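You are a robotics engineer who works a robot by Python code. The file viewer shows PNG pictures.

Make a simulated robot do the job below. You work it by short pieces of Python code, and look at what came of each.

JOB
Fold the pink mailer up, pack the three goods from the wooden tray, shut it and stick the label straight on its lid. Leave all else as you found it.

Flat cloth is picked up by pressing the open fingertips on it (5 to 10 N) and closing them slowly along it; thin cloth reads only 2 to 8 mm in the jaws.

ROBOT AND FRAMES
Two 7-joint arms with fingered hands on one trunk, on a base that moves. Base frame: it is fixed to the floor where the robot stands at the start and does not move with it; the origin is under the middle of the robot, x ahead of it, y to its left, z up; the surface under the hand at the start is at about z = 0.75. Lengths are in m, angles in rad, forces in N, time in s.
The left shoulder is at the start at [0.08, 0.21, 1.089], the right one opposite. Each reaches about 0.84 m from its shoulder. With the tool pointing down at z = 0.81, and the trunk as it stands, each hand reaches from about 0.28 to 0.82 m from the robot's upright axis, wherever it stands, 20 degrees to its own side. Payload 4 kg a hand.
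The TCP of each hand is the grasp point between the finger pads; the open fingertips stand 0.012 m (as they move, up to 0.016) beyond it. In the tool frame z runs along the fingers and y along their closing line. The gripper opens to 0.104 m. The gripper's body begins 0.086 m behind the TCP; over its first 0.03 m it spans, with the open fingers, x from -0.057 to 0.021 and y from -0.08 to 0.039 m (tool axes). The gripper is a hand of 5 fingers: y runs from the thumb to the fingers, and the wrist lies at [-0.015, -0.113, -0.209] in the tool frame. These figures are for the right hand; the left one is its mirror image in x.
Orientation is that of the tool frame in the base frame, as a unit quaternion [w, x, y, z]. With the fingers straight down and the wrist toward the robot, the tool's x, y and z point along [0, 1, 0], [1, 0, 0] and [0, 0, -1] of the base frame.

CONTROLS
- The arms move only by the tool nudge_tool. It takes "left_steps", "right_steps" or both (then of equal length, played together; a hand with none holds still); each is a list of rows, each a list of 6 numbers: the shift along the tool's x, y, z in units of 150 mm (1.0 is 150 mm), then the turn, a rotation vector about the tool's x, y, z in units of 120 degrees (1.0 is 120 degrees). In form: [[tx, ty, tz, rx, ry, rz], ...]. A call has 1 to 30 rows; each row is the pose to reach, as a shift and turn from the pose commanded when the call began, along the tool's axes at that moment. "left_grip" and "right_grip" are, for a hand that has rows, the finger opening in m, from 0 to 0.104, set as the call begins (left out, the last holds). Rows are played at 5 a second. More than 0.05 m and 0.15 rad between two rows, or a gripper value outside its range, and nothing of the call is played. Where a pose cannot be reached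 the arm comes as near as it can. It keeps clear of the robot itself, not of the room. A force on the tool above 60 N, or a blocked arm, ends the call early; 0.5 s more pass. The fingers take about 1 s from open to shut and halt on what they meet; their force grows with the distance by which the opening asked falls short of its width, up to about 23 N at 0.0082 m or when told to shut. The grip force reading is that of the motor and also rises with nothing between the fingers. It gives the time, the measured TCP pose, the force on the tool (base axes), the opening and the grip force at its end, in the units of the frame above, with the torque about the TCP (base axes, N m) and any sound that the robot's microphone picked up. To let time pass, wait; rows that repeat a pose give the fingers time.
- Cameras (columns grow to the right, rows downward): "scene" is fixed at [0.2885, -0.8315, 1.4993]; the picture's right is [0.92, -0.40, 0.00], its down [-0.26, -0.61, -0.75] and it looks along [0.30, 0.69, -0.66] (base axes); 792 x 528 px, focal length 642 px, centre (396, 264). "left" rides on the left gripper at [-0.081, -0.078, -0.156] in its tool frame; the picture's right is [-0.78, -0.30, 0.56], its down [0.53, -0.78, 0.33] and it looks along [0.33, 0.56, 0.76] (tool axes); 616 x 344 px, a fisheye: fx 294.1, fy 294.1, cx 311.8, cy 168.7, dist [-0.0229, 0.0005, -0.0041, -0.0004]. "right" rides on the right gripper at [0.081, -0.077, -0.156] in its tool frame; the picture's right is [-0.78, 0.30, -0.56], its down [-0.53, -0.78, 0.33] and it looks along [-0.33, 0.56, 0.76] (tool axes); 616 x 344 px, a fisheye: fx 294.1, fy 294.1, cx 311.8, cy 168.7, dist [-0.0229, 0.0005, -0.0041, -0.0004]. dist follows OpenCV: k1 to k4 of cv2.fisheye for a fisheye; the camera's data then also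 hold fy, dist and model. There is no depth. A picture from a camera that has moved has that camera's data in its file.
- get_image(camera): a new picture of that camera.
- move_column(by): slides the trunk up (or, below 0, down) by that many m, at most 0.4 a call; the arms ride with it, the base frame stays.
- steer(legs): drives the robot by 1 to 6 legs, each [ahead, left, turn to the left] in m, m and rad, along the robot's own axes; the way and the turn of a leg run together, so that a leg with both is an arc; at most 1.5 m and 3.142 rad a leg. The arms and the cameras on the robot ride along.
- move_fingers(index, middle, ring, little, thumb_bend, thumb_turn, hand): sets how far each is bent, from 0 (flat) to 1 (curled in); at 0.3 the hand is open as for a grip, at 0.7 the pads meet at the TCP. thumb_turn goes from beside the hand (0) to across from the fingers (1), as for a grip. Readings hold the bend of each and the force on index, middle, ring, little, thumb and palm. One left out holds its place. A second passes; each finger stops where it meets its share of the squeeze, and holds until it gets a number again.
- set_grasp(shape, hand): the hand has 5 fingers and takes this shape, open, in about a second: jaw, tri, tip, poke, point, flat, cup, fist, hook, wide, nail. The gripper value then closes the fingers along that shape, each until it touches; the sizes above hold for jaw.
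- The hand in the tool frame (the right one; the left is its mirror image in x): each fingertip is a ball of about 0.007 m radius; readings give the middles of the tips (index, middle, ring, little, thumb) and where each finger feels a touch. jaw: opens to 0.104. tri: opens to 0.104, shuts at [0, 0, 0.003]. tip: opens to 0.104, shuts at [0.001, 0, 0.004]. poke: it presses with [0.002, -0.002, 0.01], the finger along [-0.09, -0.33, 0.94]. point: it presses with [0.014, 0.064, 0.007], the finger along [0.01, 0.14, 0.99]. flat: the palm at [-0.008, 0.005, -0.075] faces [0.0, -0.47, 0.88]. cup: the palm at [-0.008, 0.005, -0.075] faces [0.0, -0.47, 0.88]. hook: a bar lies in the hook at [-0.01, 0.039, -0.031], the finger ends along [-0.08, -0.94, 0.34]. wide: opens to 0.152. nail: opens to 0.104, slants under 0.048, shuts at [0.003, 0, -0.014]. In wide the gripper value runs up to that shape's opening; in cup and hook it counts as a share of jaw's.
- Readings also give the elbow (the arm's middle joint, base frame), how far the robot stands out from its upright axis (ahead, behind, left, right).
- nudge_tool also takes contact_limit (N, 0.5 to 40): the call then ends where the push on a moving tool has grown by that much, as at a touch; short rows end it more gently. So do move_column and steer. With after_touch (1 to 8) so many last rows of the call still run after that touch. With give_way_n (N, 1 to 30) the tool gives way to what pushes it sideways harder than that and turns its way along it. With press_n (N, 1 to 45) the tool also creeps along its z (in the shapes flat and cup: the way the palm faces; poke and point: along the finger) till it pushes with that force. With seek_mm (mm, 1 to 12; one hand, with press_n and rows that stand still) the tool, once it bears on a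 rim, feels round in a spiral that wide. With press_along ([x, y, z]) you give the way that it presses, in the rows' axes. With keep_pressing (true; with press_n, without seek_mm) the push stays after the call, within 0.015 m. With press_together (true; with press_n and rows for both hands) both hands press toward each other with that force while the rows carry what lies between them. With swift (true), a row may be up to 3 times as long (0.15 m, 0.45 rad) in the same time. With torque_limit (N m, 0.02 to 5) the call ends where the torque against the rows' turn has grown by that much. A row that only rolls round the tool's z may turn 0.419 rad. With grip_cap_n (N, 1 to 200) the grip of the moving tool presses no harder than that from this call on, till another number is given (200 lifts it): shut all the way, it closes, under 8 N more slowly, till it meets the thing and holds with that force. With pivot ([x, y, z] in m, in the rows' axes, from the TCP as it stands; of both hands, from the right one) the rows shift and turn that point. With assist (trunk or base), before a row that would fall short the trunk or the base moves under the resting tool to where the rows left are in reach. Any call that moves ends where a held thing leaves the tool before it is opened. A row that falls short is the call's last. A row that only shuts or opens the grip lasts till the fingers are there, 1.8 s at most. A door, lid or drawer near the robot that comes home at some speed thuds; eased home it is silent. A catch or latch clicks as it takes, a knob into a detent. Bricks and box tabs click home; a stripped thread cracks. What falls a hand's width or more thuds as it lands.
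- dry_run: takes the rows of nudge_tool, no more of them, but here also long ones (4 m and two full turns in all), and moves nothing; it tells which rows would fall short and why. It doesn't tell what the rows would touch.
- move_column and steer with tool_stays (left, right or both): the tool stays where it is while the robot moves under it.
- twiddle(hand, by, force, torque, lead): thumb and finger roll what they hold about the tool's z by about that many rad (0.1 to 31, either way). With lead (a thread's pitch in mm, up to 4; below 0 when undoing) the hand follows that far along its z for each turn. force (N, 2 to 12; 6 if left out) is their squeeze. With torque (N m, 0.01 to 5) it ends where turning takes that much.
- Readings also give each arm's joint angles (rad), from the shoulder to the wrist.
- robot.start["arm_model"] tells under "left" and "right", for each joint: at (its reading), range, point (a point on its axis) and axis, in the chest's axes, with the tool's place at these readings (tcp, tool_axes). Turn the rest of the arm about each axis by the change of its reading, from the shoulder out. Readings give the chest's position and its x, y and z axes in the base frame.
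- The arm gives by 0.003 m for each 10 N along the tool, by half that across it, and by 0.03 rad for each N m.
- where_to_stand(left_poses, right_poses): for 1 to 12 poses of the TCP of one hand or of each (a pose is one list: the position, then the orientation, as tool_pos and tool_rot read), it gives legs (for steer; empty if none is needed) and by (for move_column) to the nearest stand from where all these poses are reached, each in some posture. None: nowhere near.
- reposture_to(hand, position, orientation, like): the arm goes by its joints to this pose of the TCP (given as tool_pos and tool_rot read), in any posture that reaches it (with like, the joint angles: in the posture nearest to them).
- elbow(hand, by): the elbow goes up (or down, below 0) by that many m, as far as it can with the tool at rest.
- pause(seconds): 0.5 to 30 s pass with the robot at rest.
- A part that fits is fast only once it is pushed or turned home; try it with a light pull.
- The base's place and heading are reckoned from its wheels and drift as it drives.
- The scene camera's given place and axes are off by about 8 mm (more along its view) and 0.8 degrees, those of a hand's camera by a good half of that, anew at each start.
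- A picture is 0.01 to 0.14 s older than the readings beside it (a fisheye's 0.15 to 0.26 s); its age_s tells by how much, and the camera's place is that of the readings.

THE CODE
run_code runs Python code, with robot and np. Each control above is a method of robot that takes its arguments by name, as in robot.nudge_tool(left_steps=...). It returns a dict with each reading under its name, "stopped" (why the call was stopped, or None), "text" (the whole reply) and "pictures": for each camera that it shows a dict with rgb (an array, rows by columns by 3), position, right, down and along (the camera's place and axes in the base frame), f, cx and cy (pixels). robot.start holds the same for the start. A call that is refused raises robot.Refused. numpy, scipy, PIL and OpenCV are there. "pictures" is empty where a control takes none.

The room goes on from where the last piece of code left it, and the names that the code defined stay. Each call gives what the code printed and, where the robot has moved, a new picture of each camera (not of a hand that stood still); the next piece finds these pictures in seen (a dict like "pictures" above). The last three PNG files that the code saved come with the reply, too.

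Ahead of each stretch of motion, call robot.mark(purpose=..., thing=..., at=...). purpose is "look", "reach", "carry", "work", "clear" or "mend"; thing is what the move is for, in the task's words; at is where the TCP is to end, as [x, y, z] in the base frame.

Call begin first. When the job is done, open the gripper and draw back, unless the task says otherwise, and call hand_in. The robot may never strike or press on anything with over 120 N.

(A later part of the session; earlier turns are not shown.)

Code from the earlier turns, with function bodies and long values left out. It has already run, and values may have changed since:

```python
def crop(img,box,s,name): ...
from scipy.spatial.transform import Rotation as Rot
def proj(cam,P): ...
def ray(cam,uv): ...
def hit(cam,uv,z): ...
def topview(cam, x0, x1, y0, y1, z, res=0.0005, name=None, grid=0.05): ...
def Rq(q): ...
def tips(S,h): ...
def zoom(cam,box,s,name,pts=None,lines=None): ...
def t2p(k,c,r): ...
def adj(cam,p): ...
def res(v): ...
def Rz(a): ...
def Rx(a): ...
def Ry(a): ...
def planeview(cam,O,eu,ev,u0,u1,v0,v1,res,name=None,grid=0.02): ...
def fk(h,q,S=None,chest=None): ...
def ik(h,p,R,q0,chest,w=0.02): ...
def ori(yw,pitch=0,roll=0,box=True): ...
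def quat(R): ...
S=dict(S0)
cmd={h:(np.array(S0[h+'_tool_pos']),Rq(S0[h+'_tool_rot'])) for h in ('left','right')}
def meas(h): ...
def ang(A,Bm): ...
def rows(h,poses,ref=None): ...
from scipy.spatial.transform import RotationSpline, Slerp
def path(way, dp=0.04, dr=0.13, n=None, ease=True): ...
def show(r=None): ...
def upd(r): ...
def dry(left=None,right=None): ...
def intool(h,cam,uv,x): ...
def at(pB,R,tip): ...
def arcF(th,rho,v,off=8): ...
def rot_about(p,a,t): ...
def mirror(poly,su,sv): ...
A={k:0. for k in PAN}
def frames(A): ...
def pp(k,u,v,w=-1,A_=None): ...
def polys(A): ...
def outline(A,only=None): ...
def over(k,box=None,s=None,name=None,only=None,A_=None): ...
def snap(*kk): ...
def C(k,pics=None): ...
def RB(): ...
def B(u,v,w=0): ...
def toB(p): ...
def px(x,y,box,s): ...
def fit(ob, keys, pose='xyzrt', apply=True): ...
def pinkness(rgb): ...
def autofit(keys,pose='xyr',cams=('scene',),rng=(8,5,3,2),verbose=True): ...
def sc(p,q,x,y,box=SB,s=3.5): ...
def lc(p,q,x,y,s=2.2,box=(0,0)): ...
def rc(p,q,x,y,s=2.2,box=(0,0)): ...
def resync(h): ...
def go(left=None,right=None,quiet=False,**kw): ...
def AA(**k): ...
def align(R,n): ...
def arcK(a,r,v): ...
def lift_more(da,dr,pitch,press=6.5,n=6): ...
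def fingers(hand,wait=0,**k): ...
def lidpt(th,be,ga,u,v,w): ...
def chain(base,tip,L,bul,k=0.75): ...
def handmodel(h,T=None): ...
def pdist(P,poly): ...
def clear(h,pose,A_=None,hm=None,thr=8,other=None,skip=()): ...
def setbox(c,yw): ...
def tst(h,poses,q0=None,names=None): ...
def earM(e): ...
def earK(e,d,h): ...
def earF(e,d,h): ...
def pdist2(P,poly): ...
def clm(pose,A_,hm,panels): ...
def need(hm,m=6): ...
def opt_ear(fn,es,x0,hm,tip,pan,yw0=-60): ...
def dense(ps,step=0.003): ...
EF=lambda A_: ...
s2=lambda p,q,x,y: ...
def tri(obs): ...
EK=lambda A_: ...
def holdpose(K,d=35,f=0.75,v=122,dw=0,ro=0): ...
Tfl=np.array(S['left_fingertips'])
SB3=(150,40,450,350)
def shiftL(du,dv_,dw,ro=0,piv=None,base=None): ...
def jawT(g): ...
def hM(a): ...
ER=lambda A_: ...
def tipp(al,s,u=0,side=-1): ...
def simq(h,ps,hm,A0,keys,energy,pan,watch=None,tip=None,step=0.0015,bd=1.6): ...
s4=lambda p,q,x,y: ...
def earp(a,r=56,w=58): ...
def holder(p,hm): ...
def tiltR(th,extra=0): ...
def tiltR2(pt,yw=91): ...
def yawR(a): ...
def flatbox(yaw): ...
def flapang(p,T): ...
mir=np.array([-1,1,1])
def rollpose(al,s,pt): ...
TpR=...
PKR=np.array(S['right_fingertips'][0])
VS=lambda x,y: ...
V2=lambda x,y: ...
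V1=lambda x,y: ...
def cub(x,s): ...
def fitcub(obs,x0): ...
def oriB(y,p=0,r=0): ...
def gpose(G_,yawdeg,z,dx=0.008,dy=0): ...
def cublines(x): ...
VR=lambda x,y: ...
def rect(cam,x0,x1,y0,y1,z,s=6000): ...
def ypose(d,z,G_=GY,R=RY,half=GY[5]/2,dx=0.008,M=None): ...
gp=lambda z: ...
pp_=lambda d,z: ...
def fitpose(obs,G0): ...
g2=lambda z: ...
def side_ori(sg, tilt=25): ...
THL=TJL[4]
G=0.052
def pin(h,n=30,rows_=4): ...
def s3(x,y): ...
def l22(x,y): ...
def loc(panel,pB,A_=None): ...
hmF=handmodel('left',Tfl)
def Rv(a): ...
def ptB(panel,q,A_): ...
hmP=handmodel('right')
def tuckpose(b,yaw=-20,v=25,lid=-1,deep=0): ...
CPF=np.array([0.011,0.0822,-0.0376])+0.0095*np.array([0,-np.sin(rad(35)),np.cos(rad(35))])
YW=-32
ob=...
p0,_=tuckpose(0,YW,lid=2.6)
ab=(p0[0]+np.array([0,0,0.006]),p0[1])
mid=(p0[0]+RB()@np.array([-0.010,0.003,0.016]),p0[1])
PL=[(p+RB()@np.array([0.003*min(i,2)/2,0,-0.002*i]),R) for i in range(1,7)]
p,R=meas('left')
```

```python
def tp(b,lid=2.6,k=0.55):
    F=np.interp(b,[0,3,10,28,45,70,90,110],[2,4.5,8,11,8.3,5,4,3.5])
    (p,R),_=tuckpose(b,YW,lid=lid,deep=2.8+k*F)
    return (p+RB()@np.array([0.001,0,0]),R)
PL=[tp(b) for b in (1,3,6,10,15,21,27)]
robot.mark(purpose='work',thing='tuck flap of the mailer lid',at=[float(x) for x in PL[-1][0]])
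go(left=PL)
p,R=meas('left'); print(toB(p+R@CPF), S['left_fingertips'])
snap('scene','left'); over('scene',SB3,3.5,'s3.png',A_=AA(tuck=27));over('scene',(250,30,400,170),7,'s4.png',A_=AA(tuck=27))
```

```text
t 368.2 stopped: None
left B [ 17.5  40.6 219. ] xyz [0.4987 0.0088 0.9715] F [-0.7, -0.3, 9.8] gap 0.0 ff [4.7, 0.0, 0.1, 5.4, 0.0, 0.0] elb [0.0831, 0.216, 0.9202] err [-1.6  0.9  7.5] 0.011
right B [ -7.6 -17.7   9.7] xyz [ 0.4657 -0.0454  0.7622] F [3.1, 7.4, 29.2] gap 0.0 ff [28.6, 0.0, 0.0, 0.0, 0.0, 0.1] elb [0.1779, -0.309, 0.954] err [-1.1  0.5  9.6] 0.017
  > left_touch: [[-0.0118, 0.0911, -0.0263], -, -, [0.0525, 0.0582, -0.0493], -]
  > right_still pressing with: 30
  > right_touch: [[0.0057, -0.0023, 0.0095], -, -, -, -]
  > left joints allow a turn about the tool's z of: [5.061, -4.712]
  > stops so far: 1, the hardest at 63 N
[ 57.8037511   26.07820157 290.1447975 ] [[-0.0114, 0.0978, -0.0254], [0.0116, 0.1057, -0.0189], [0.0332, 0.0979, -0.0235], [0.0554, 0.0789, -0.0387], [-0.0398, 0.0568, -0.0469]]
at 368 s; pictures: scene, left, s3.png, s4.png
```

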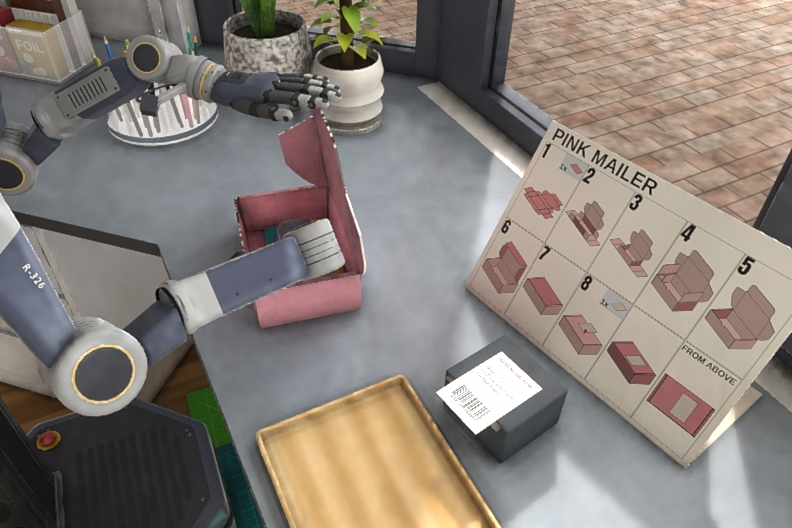

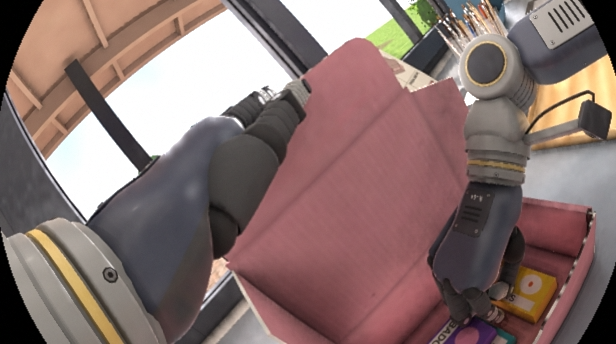

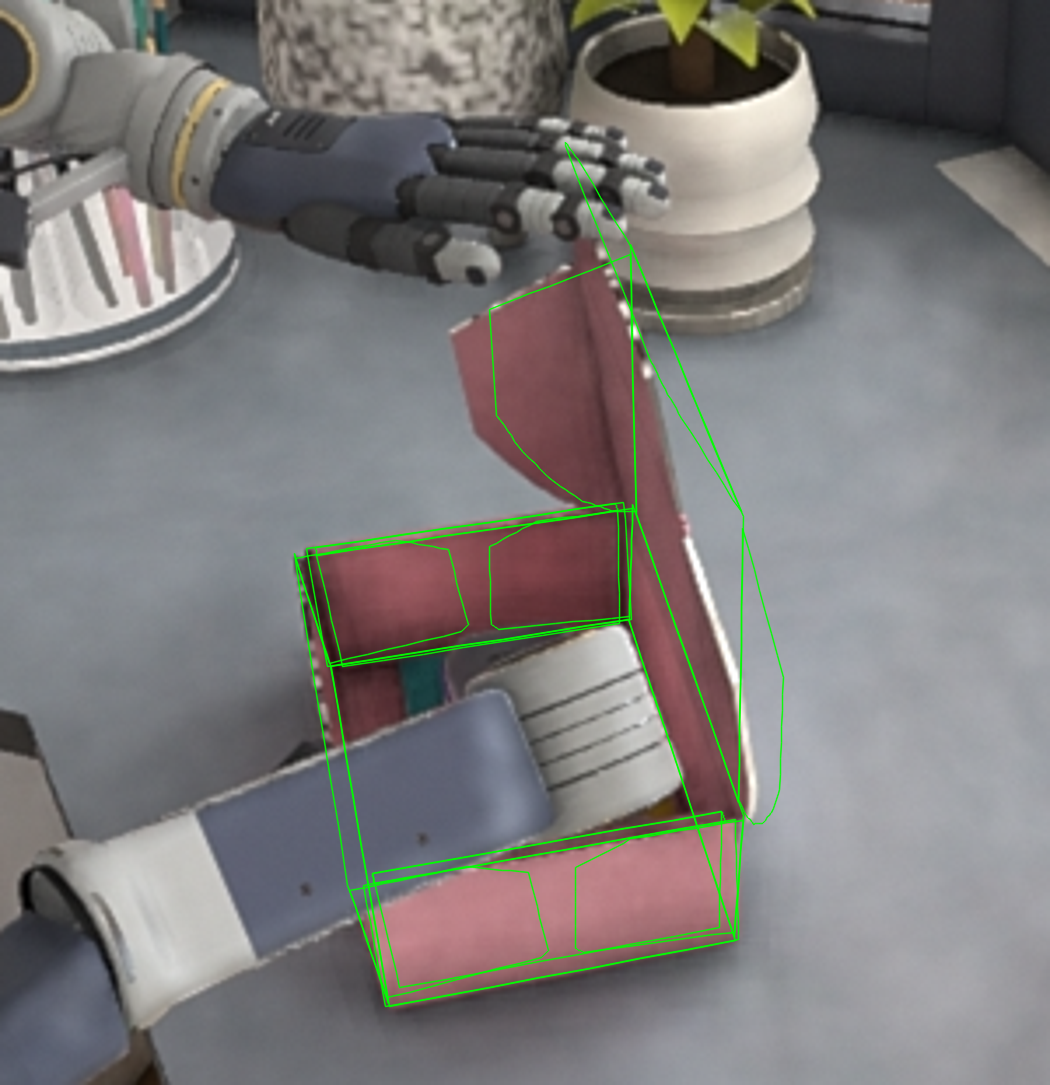

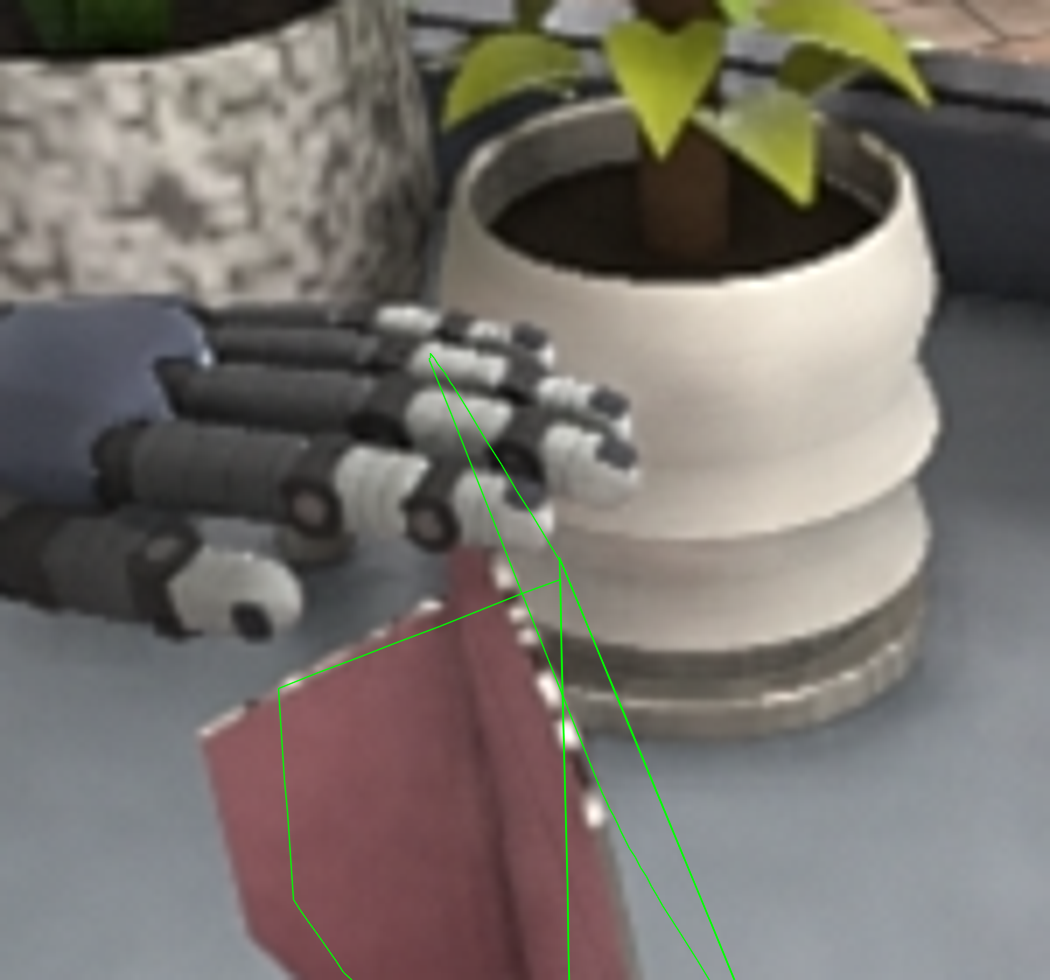

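```python
def s7(x,y): return px(x,y,(250,30,400,170),7)
ob=[('scene','dL',(279,179),s7(202,738)),('scene','dL',(221,179),s7(250,935)),('scene','tuck',(378,-90),s7(595,815)),('scene','lid',(307.5,-112),s3(686,522))]
fit(ob,['lid','tuck'],pose='')
zoom(C('scene'),(300,90,380,290),5.5,'z.png',lines=outline(A,['dL','lid','tuck']))
zoom(C('scene'),(300,90,380,290),5.5,'z2.png')
over('left',only=['lid','dL','tuck','K','oL'])
print(ptB('tuck',(378,25,-1),A),S['left_ft_torque'])
```

```text
c [ 0.4757 -0.029   0.7525] yaw -8.1 tilt [0. 0.] {'lid': np.float64(10.9), 'tuck': np.float64(-0.2)} res [0.8 1.7 7.5 1.5]
Traceback (most recent call last):
  File "code206", line 7, in <module>
    print(ptB('tuck',(378,25,-1),A),S['left_ft_torque'])
                                    ~^^^^^^^^^^^^^^^^^^
KeyError: 'left_ft_torque'
at 368 s; pictures: z.png, z2.png, o_left.png
```

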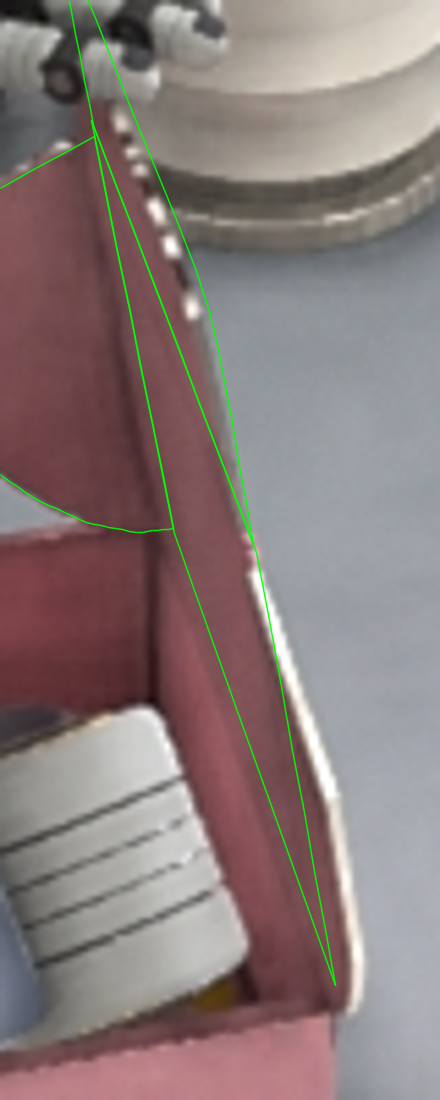

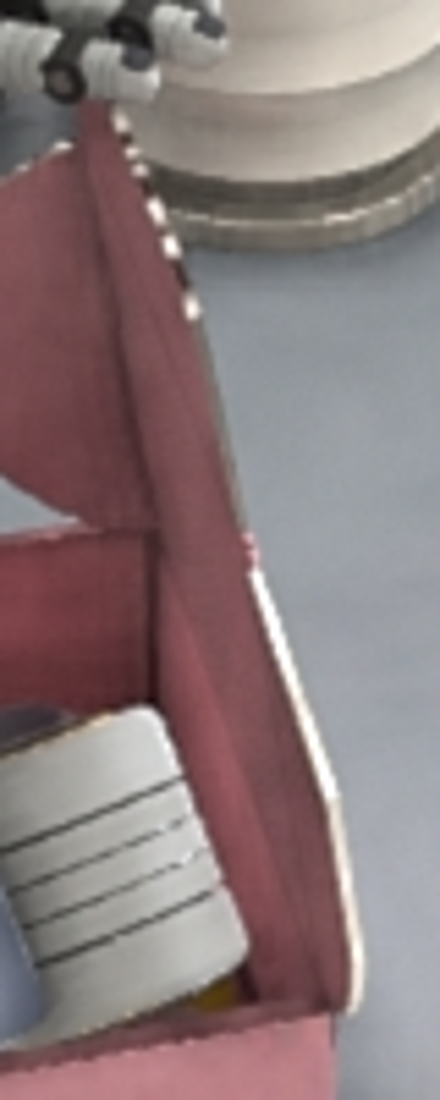

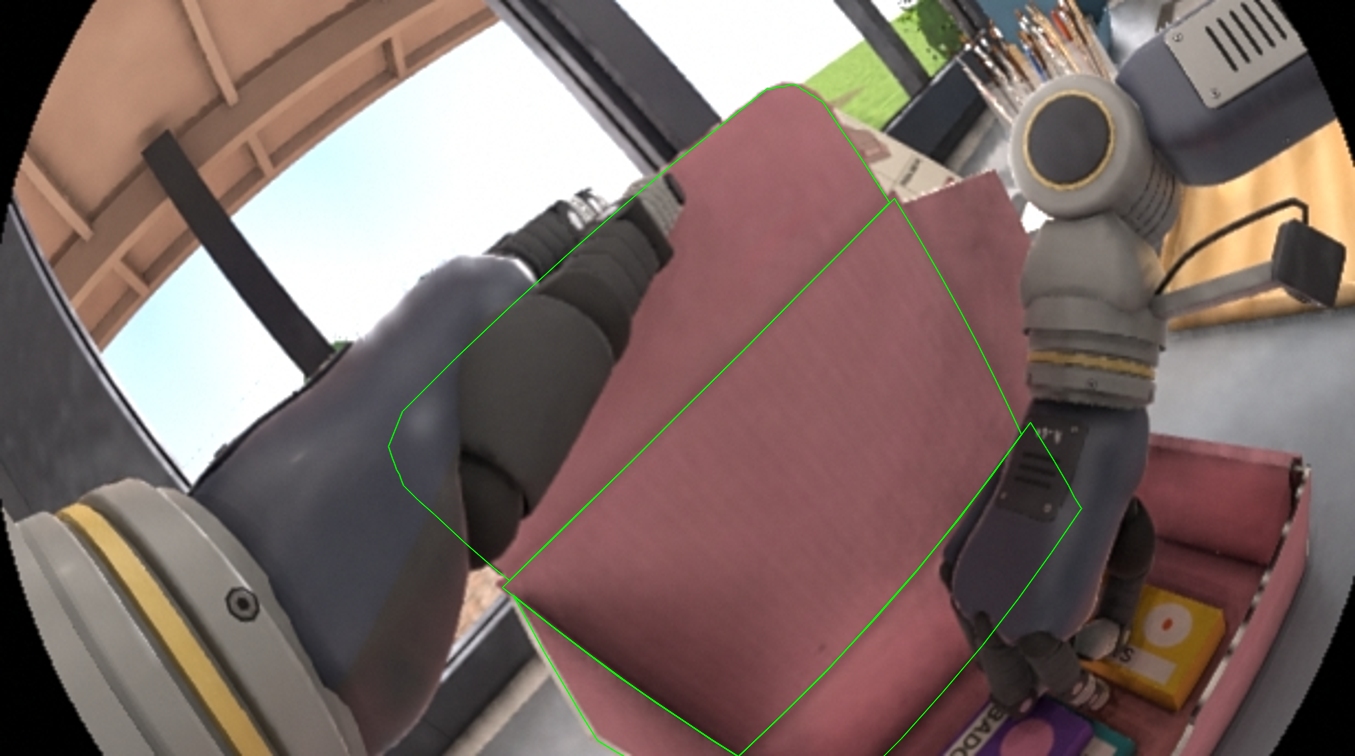

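```python
p,R=cmd['left']
PL=[(p+RB()@np.array([-0.0008*i,0,-0.00235*i]),R) for i in range(1,4)]
go(left=PL)
p,R=meas('left'); print(toB(p+R@CPF), S['left_fingertips'])
snap('scene','left'); over('scene',SB3,3.5,'s3.png');over('left',only=['lid','dL','tuck','K','oL'])
```

```text
t 369.3 stopped: None
left B [ 13.2  39.9 218.3] xyz [0.4944 0.0087 0.9708] F [-1.7, 0.4, 17.4] gap 0.0 ff [6.2, 0.0, 0.0, 11.0, 0.1, 0.1] elb [0.0776, 0.2173, 0.9205] err [-3.6  0.5 13.8] 0.029
right B [ -7.7 -17.8   9.7] xyz [ 0.4656 -0.0455  0.7622] F [5.2, 7.5, 29.6] gap 0.0 ff [29.5, 0.0, 0.1, 0.0, 0.0, 0.1] elb [0.1779, -0.309, 0.954] err [-1.2  0.4  9.6] 0.018
  > left_touch: [[-0.0117, 0.0906, -0.0252], -, -, [0.0534, 0.0572, -0.0498], -]
  > right_still pressing with: 30
  > right_touch: [[0.0059, -0.0021, 0.0091], -, -, -, -]
  > left joints allow a turn about the tool's z of: [5.061, -2.269]
  > stops so far: 1, the hardest at 63 N
[ 52.21498886  25.38404792 290.19300027] [[-0.0119, 0.0969, -0.0264], [0.0116, 0.1057, -0.0189], [0.0331, 0.0966, -0.0246], [0.0549, 0.0762, -0.038], [-0.0398, 0.0568, -0.0469]]
at 369 s; pictures: scene, left, s3.png, o_left.png
```

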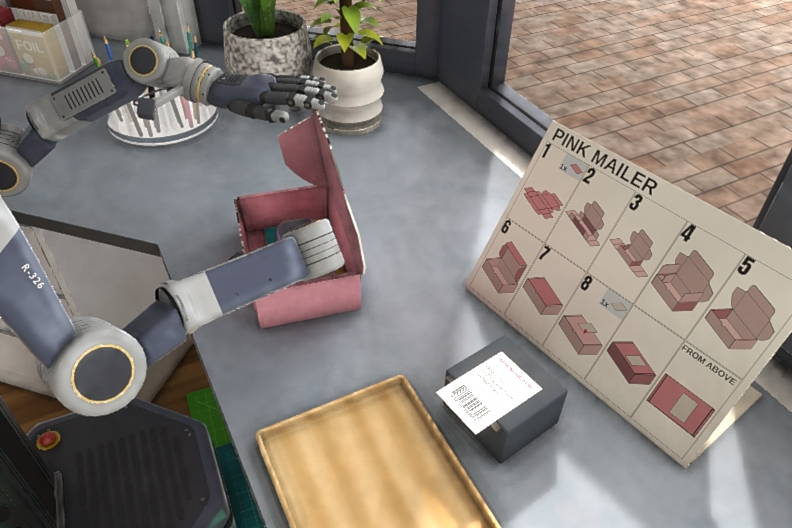

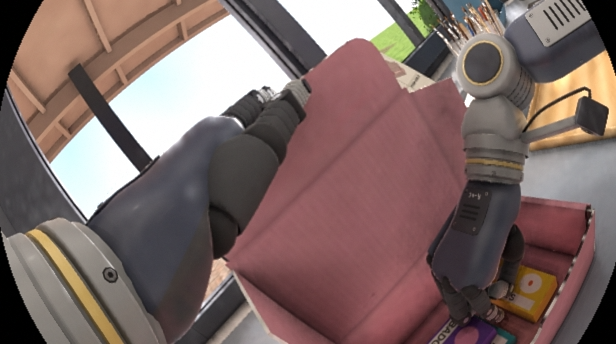

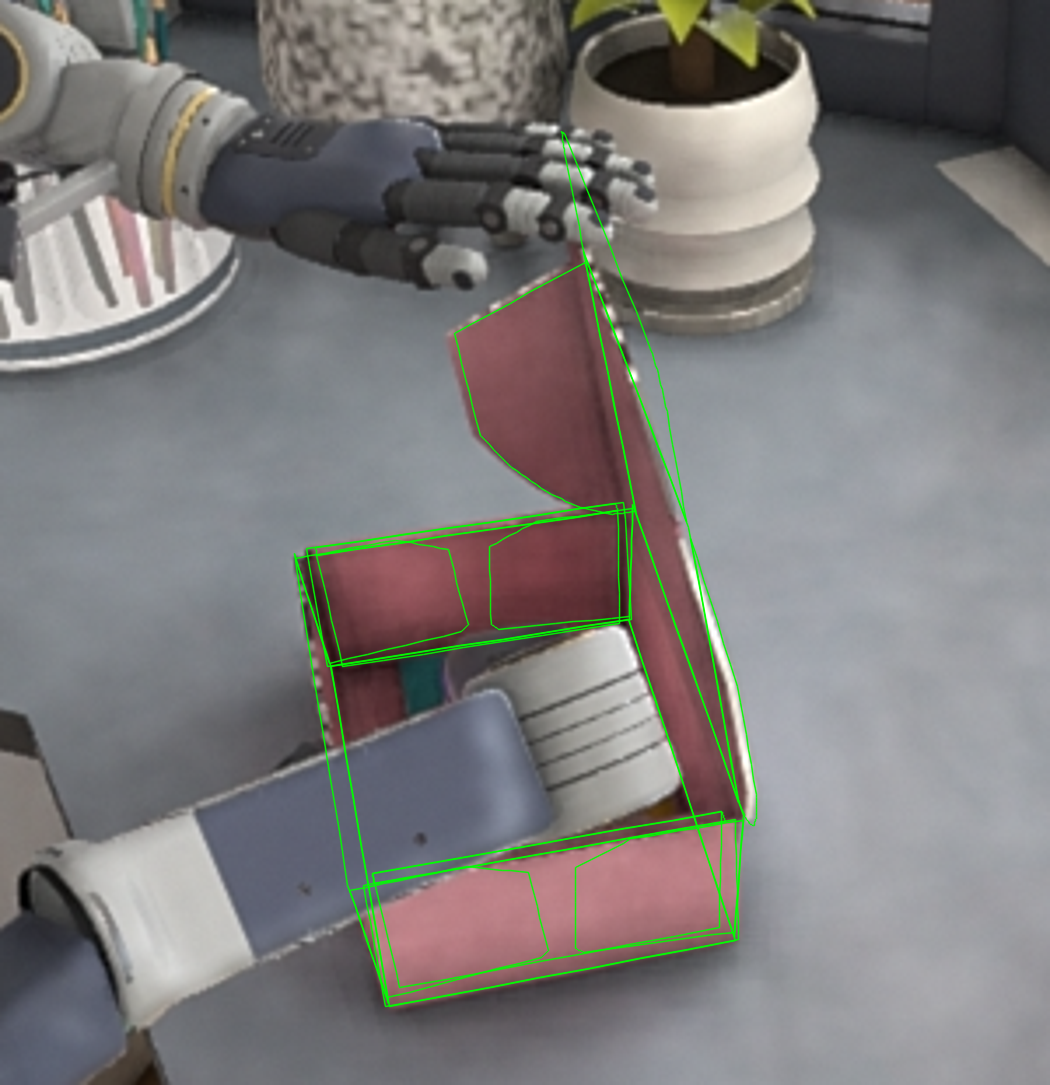

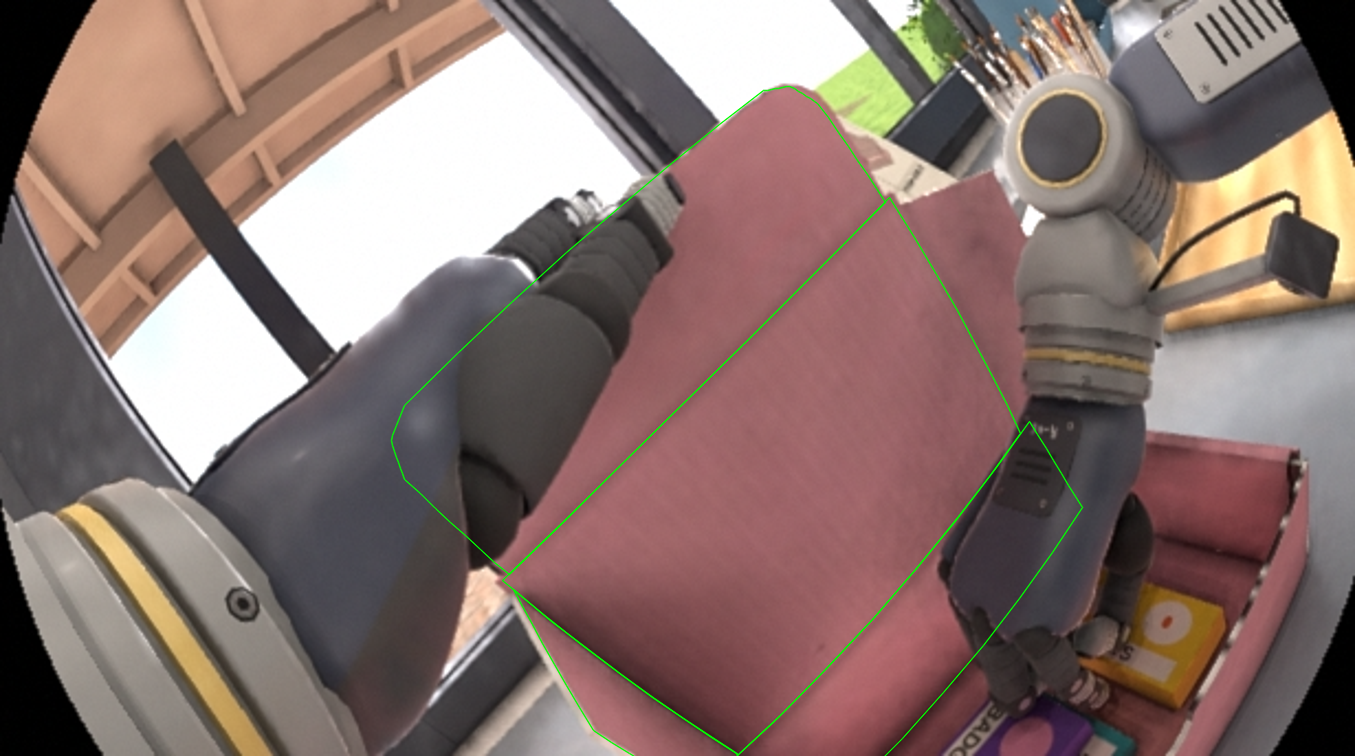

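```python
p,R=cmd['left']; print(toB(p+R@CPF))
def tp(b,lid=0,k=0.8):
    F=np.interp(b,[28,45,70,90,110],[11,8.3,5,4,3.5])
    (p,R),_=tuckpose(b,YW,lid=lid,deep=2.8+k*F)
    return (p+RB()@np.array([0.002,0,0]),R)
q=tp(50); print(toB(q[0]+q[1]@CPF))
PL=path([cmd['left'],q],n=4)
go(left=PL)
p,R=meas('left'); print(toB(p+R@CPF), S['left_fingertips'])
snap('scene','left'); over('scene',SB3,3.5,'s3.png',A_=AA(tuck=50,lid=0));over('left',only=['lid','dL','tuck','K','oL'],A_=AA(tuck=50,lid=0))
```

```text
[ 57.77965299  25.         275.1570121 ]
[ 47.77932931  25.         267.19545144]
t 370.6 stopped: None
left B [  7.9  39.9 207.5] xyz [0.4891 0.0094 0.96  ] F [-2.2, 0.0, 12.9] gap 0.0958 ff [5.3, 0.1, 0.0, 6.6, 0.0, 0.0] elb [0.0525, 0.2141, 0.9229] err [-3.1  0.4 13.3] 0.032
right B [ -7.4 -17.2  10.6] xyz [ 0.466  -0.0449  0.7631] F [3.6, 6.6, 28.8] gap 0.0 ff [29.6, 0.0, 0.1, 0.0, 0.1, 0.1] elb [0.1779, -0.309, 0.954] err [-0.8  1.  10.5] 0.02
  > left_touch: [[-0.0135, 0.089, -0.0249], -, -, [0.0531, 0.0553, -0.0489], -]
  > right_still pressing with: 30
  > right_touch: [[0.0064, -0.0016, 0.0092], -, -, -, -]
  > left joints allow a turn about the tool's z of: [5.061, -0.349]
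  > stops so far: 1, the hardest at 63 N
[ 42.31750387  25.16004768 281.64794714] [[-0.0117, 0.0951, -0.0244], [0.0116, 0.1057, -0.0189], [0.0331, 0.0966, -0.0246], [0.0545, 0.0747, -0.0343], [-0.0398, 0.0568, -0.0469]]
at 371 s; pictures: scene, left, s3.png, o_left.png
```

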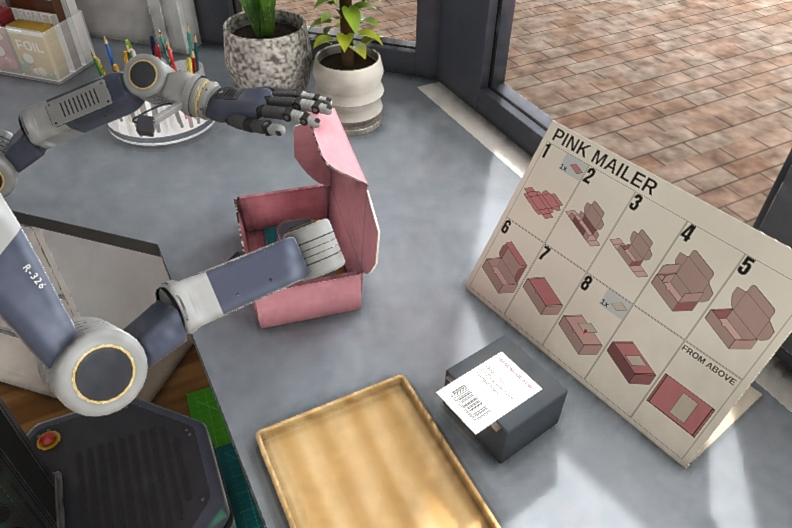

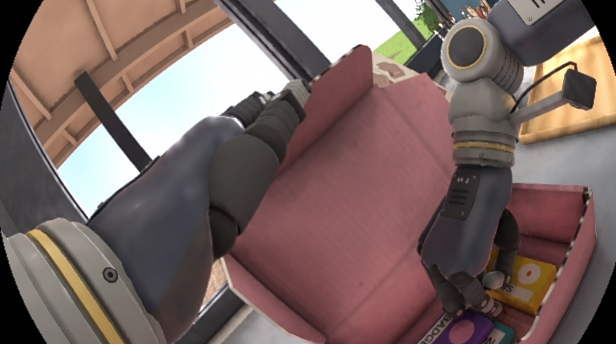

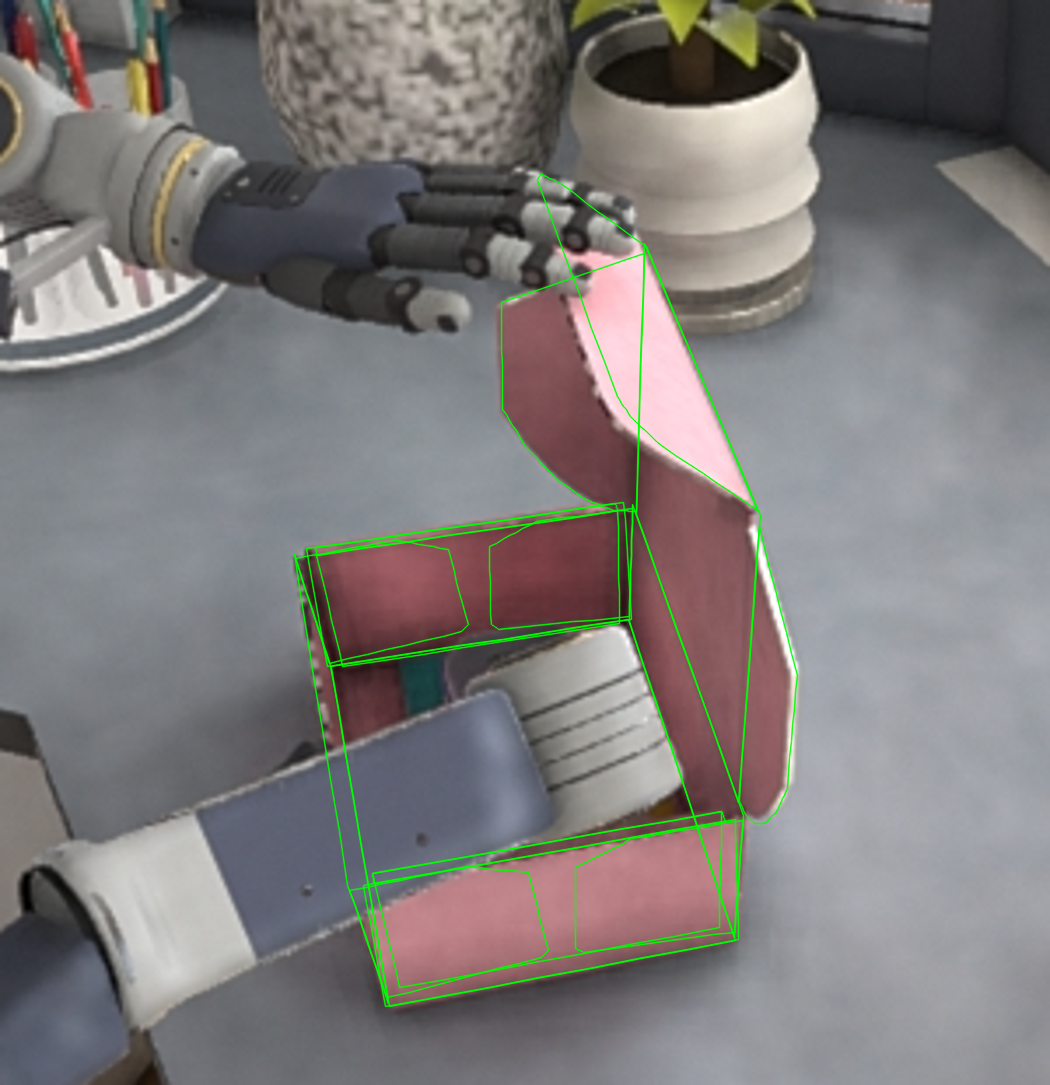

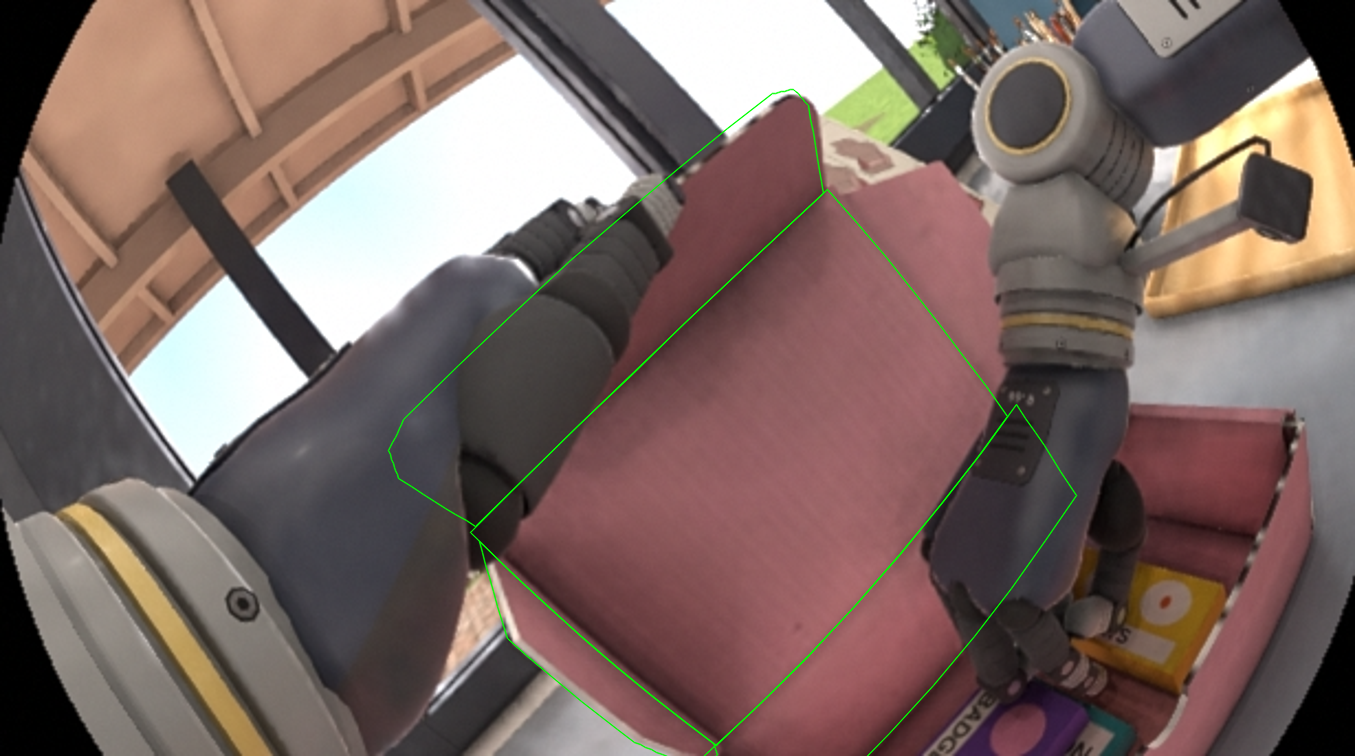

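```python
PL=path([cmd['left']]+[tp(b) for b in (60,70,80,88,95)],dp=0.011)
robot.mark(purpose='work',thing='tuck flap of the mailer lid',at=[float(x) for x in PL[-1][0]])
go(left=PL)
p,R=meas('left'); print(toB(p+R@CPF), S['left_fingertips'])
snap('scene','left'); over('scene',SB3,3.5,'s3.png',A_=AA(tuck=95,lid=0));over('left',only=['lid','dL','tuck','K','oL'],A_=AA(tuck=95,lid=0))
```

```text
t 372.9 stopped: None
left B [ -1.9  38.6 145.6] xyz [0.4793 0.0095 0.8981] F [-0.8, 1.2, 2.8] gap 0.0001 ff [2.5, 0.0, 0.0, 0.0, 0.0, 0.1] elb [0.016, 0.2099, 0.9243] err [-1.4 -1.2  2.1] 0.014
right B [ -9.5 -18.2   9.7] xyz [ 0.4638 -0.0456  0.7622] F [-3.7, 4.4, 29.4] gap 0.0 ff [30.1, 0.0, 0.1, 0.0, 0.0, 0.0] elb [0.1779, -0.309, 0.954] err [-3.   0.3  9.6] 0.012
  > left_touch: [[-0.011, 0.0884, -0.0234], -, -, -, -]
  > right_still pressing with: 30
  > right_touch: [[0.0076, -0.0077, 0.007], -, -, -, -]
  > left joints allow a turn about the tool's z of: [5.061, -0.524]
  > stops so far: 1, the hardest at 63 N
[ 26.80860975  24.54766149 222.29794466] [[-0.0111, 0.0955, -0.0244], [0.0116, 0.1057, -0.0189], [0.0331, 0.0966, -0.0246], [0.0555, 0.0757, -0.037], [-0.0398, 0.0568, -0.0469]]
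at 373 s; pictures: scene, right, left, s3.png, o_left.png
```

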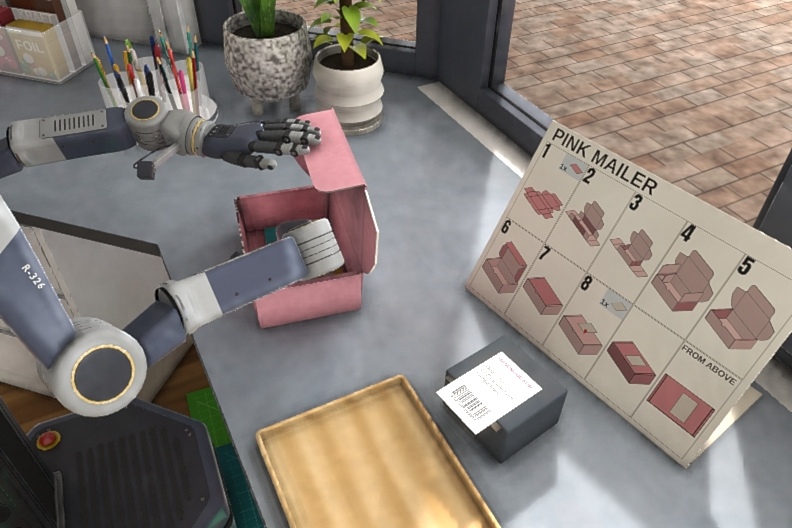

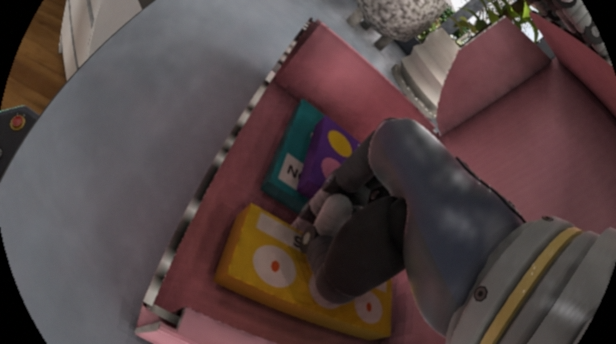

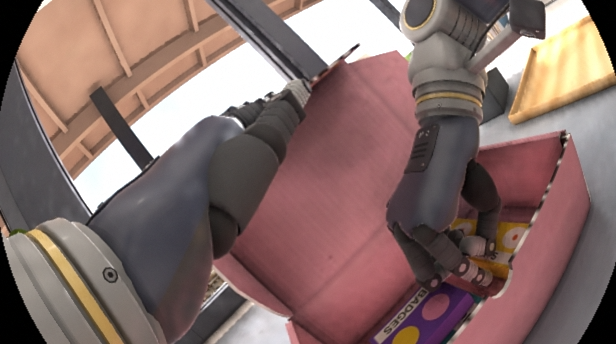

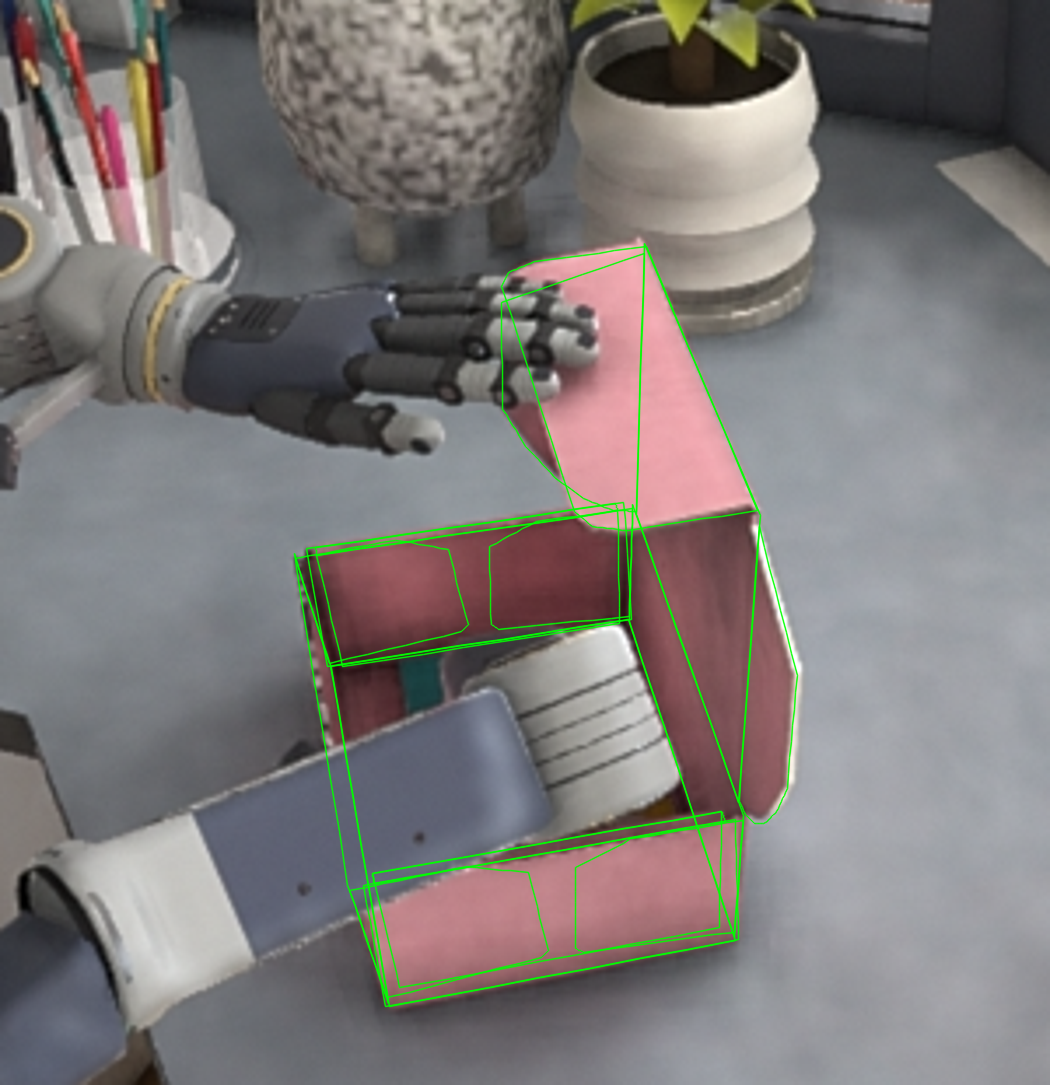

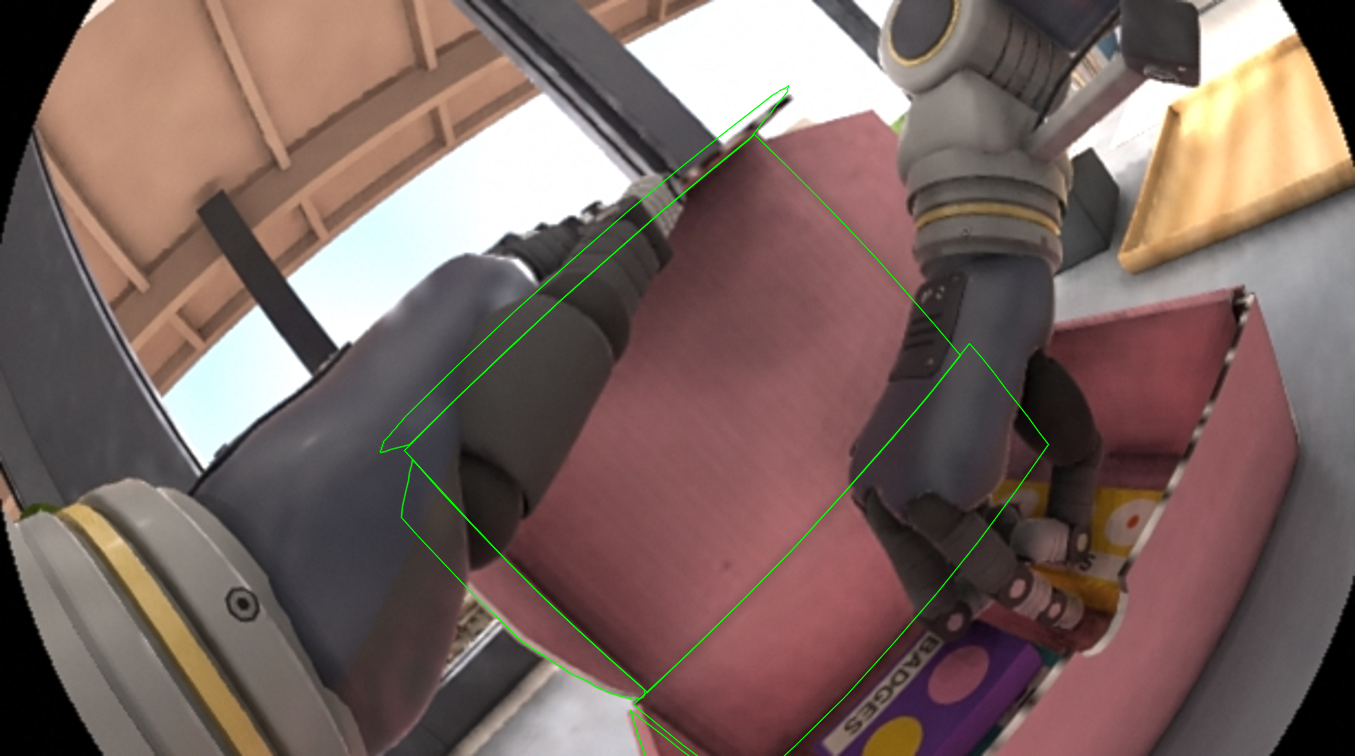

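```python
A.update(tuck=96,lid=0)
PKL=PKR*mir; TpL=np.array(TpR)*mir; hmPL=handmodel('left',TpL)
RsR=side_ori(-1); THR=THL*mir; TJR=jawT(G); hmJR=handmodel('right',TJR)
for yaw,pit in ((-35,13),(-45,13),(-55,13),(-45,8)):
    ph=at((-10,-19,7),ori(yaw,pit),PKL)
    print(yaw,pit,'|',clear('left',ph,AA(tuck=45,lid=16,dR=50),hmPL,thr=25,skip=('base','eFL','eKL','eFR','eKR')))
    for (u,v) in [(43,145),(38,104),(43,79),(48,64)]:
        pl=at((u,-v,137),RsR,THR)
        s=clear('right',pl,AA(tuck=45,lid=0),hm=hmJR,thr=6,other=(hmPL,ph),skip=('dR',))
        if s: print('     ',u,v,s)
    tst('left',[ph])
print(clear('left',ph,AA(tuck=45,lid=0,dR=120),hmPL,thr=25,skip=('base','eFL','eKL','eFR','eKR')))
tst('right',[at((u,-v,137),RsR,THR) for (u,v) in [(117,200),(43,145),(48,64)]])
```

```text
-35 13 | th0/F:13 th1/F:18 wrist/F:19 palm/F:24
left 0 [ 0.464 -0.044  0.762] err 0.0000 0.000 [-0.15  0.11 -0.33  1.47  0.35 -0.75 -0.41] elb [0.09 0.21 0.92] wr [0.36 0.07 0.94]
-45 13 | th0/F:19 th1/F:23 wrist/F:24
left 0 [ 0.464 -0.044  0.762] err 0.0000 0.000 [-0.09  0.16 -0.33  1.42  0.58 -0.84 -0.72] elb [0.11 0.21 0.92] wr [0.38 0.09 0.94]
-55 13 | wrist/dL:25
left 0 [ 0.464 -0.044  0.762] err 0.0000 0.000 [-0.03  0.23 -0.35  1.35  0.75 -0.95 -0.95] elb [0.13 0.21 0.92] wr [0.41 0.1  0.94]
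-45 8 | th0/F:23
left 0 [ 0.464 -0.044  0.762] err 0.0000 0.000 [-0.12  0.21 -0.34  1.41  0.48 -0.92 -0.61] elb [0.12 0.21 0.92] wr [0.39 0.08 0.95]
th0/F:23
right 0 [ 0.597 -0.252  0.891] err 0.0000 0.000 [ 0.92  0.63 -0.76  1.01  1.63 -1.04 -0.15] elb [ 0.17 -0.35  0.97] wr [ 0.46 -0.43  0.97]
right 1 [ 0.531 -0.187  0.891] err 0.0000 0.000 [ 1.07  0.31 -0.8   1.41  1.37 -1.08 -0.01] elb [ 0.1  -0.29  0.93] wr [ 0.39 -0.37  0.97]
right 2 [ 0.547 -0.108  0.891] err 0.0000 0.000 [ 0.91  0.28 -0.87  1.45  1.27 -0.87  0.13] elb [ 0.11 -0.28  0.93] wr [ 0.41 -0.29  0.97]
at 373 s; pictures: none, as the robot has not moved
```

```python
RH=ori(-45,13)
Lpre=(B(-58,30,222),RH)
def up_(b,dz): 
    (p,R),_=tuckpose(b,YW,lid=1,deep=-dz); return (p,R)
WL=[cmd['left'],up_(78,-3),up_(60,-1),up_(45,4),(up_(45,4)[0]+RB()@np.array([-0.035,-0.003,0.012]),Slerp([0,1],Rot.from_matrix(np.array([up_(45,4)[1],RH])))(0.35).as_matrix()),Lpre]
PL=path(WL,dp=0.018)
n=len(PL)
pr,Rr=cmd['right']; slr=Slerp([0,1],Rot.from_matrix(np.array([Rr,RsR])))
Rpre=(B(-15,-150,150),slr(0.3).as_matrix())
PR=[cmd['right']]*1+path([cmd['right'],(B(-8,-20,25),Rr),(B(-16,-40,85),slr(0.03).as_matrix()),(B(-20,-95,130),slr(0.15).as_matrix()),Rpre],n=n-1)
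for i,(a,b) in enumerate(zip(PL,PR)):
    e=toB(a[0]+a[1]@CPF); bb=max(43,np.interp(e[2],[222,245,265,280],[96,78,60,45]))
    Aq=AA(tuck=bb,lid=1)
    print(i,toB(a[0]).round(0),toB(b[0]).round(0),round(bb),clear('left',a,Aq,hmF,thr=10),'|',clear('right',b,Aq,hmP,thr=15,other=(hmF,a),skip=('base','eFR','eKR')))
print(toB(Lpre[0]+Tfl@RH.T).round(0))
print(clear('right',Rpre,AA(tuck=45),handmodel('right',jawT(0.104)),thr=60))
dry(PL,PR)
```

```text
0 [ -3.  40. 150.] [ -6. -18.   0.] 93 ring1/tuck:-4 idx2/tuck:-3 mid1/tuck:-2 ring0/tuck:-1 ring2/tuck:1 idx1/tuck:2 mid2/tuck:2 lit2/tuck:2 lit1/tuck:4 mid0/tuck:5 lit0/tuck:7 | idx2/table:-5 wrist/sR:9 wrist/iR:9 wrist/oR:12
1 [ -6.  40. 163.] [ -7. -19.  12.] 83 idx2/tuck:-2 ring1/tuck:-2 mid1/tuck:0 ring0/tuck:1 idx1/tuck:4 mid2/tuck:4 ring2/tuck:4 lit2/tuck:5 lit1/tuck:5 mid0/tuck:7 lit0/tuck:9 | 
2 [ -4.  40. 179.] [ -9. -22.  35.] 70 idx2/tuck:-2 ring1/tuck:-2 mid1/tuck:0 ring0/tuck:1 idx1/tuck:4 lit1/tuck:5 mid2/tuck:5 ring2/tuck:6 lit2/tuck:7 mid0/tuck:7 lit0/tuck:9 | 
3 [  1.  40. 195.] [-13. -30.  63.] 56 ring1/tuck:-2 idx2/tuck:-2 mid1/tuck:0 ring0/tuck:2 idx1/tuck:5 lit1/tuck:6 mid2/tuck:6 lit2/tuck:7 ring2/tuck:8 mid0/tuck:8 | 
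4 [  9.  40. 210.] [-16. -42.  88.] 45 ring1/tuck:2 idx2/tuck:2 mid1/tuck:4 ring0/tuck:5 idx1/tuck:7 mid2/tuck:9 lit1/tuck:9 | 
5 [ -0.  39. 218.] [-19. -62. 109.] 45 idx2/tuck:7 ring1/tuck:8 mid1/tuck:9 | 
6 [-20.  38. 223.] [-20. -87. 125.] 45 mid2/tuck:9 ring2/tuck:9 | 
7 [-34.  36. 223.] [ -19. -107.  136.] 45 ring2/tuck:2 mid2/tuck:4 lit2/tuck:8 | 
8 [-46.  33. 223.] [ -18. -127.  145.] 47 ring2/tuck:-1 lit2/tuck:6 mid2/tuck:7 | 
9 [-54.  31. 222.] [ -16. -143.  149.] 53 ring2/tuck:0 lit2/tuck:5 mid2/tuck:8 | 
10 [-58.  30. 222.] [ -15. -150.  150.] 57 ring2/tuck:0 lit2/tuck:4 mid2/tuck:9 | 
[[ -4. -41. 268.]
 [ 20. -32. 265.]
 [ 29. -10. 267.]
 [ 28.  21. 276.]
 [-56. -31. 280.]]
lit1/dR:31 lit0/dR:31 lit2/dR:31 lit2/lid:35 palm/dR:35 lit1/lid:35 lit0/lid:43 ring1/dR:46 ring2/dR:46 ring2/lid:47 ring1/lid:47 ring0/dR:47 ring0/lid:51 lit0/tuck:52 lit1/tuck:52 lit2/tuck:57
every row is in reach
left fingertips at the last pose, as now bent (base frame): [[0.466, -0.07, 1.022], [0.49, -0.064, 1.018], [0.502, -0.043, 1.021], [0.506, -0.011, 1.029], [0.417, -0.051, 1.035]]
right fingertips at the last pose, as now bent (base frame): [[0.43, -0.184, 0.894], [0.448, -0.208, 0.932], [0.461, -0.221, 0.933], [0.471, -0.23, 0.934], [0.436, -0.197, 0.932]]
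at 373 s; pictures: scene
```

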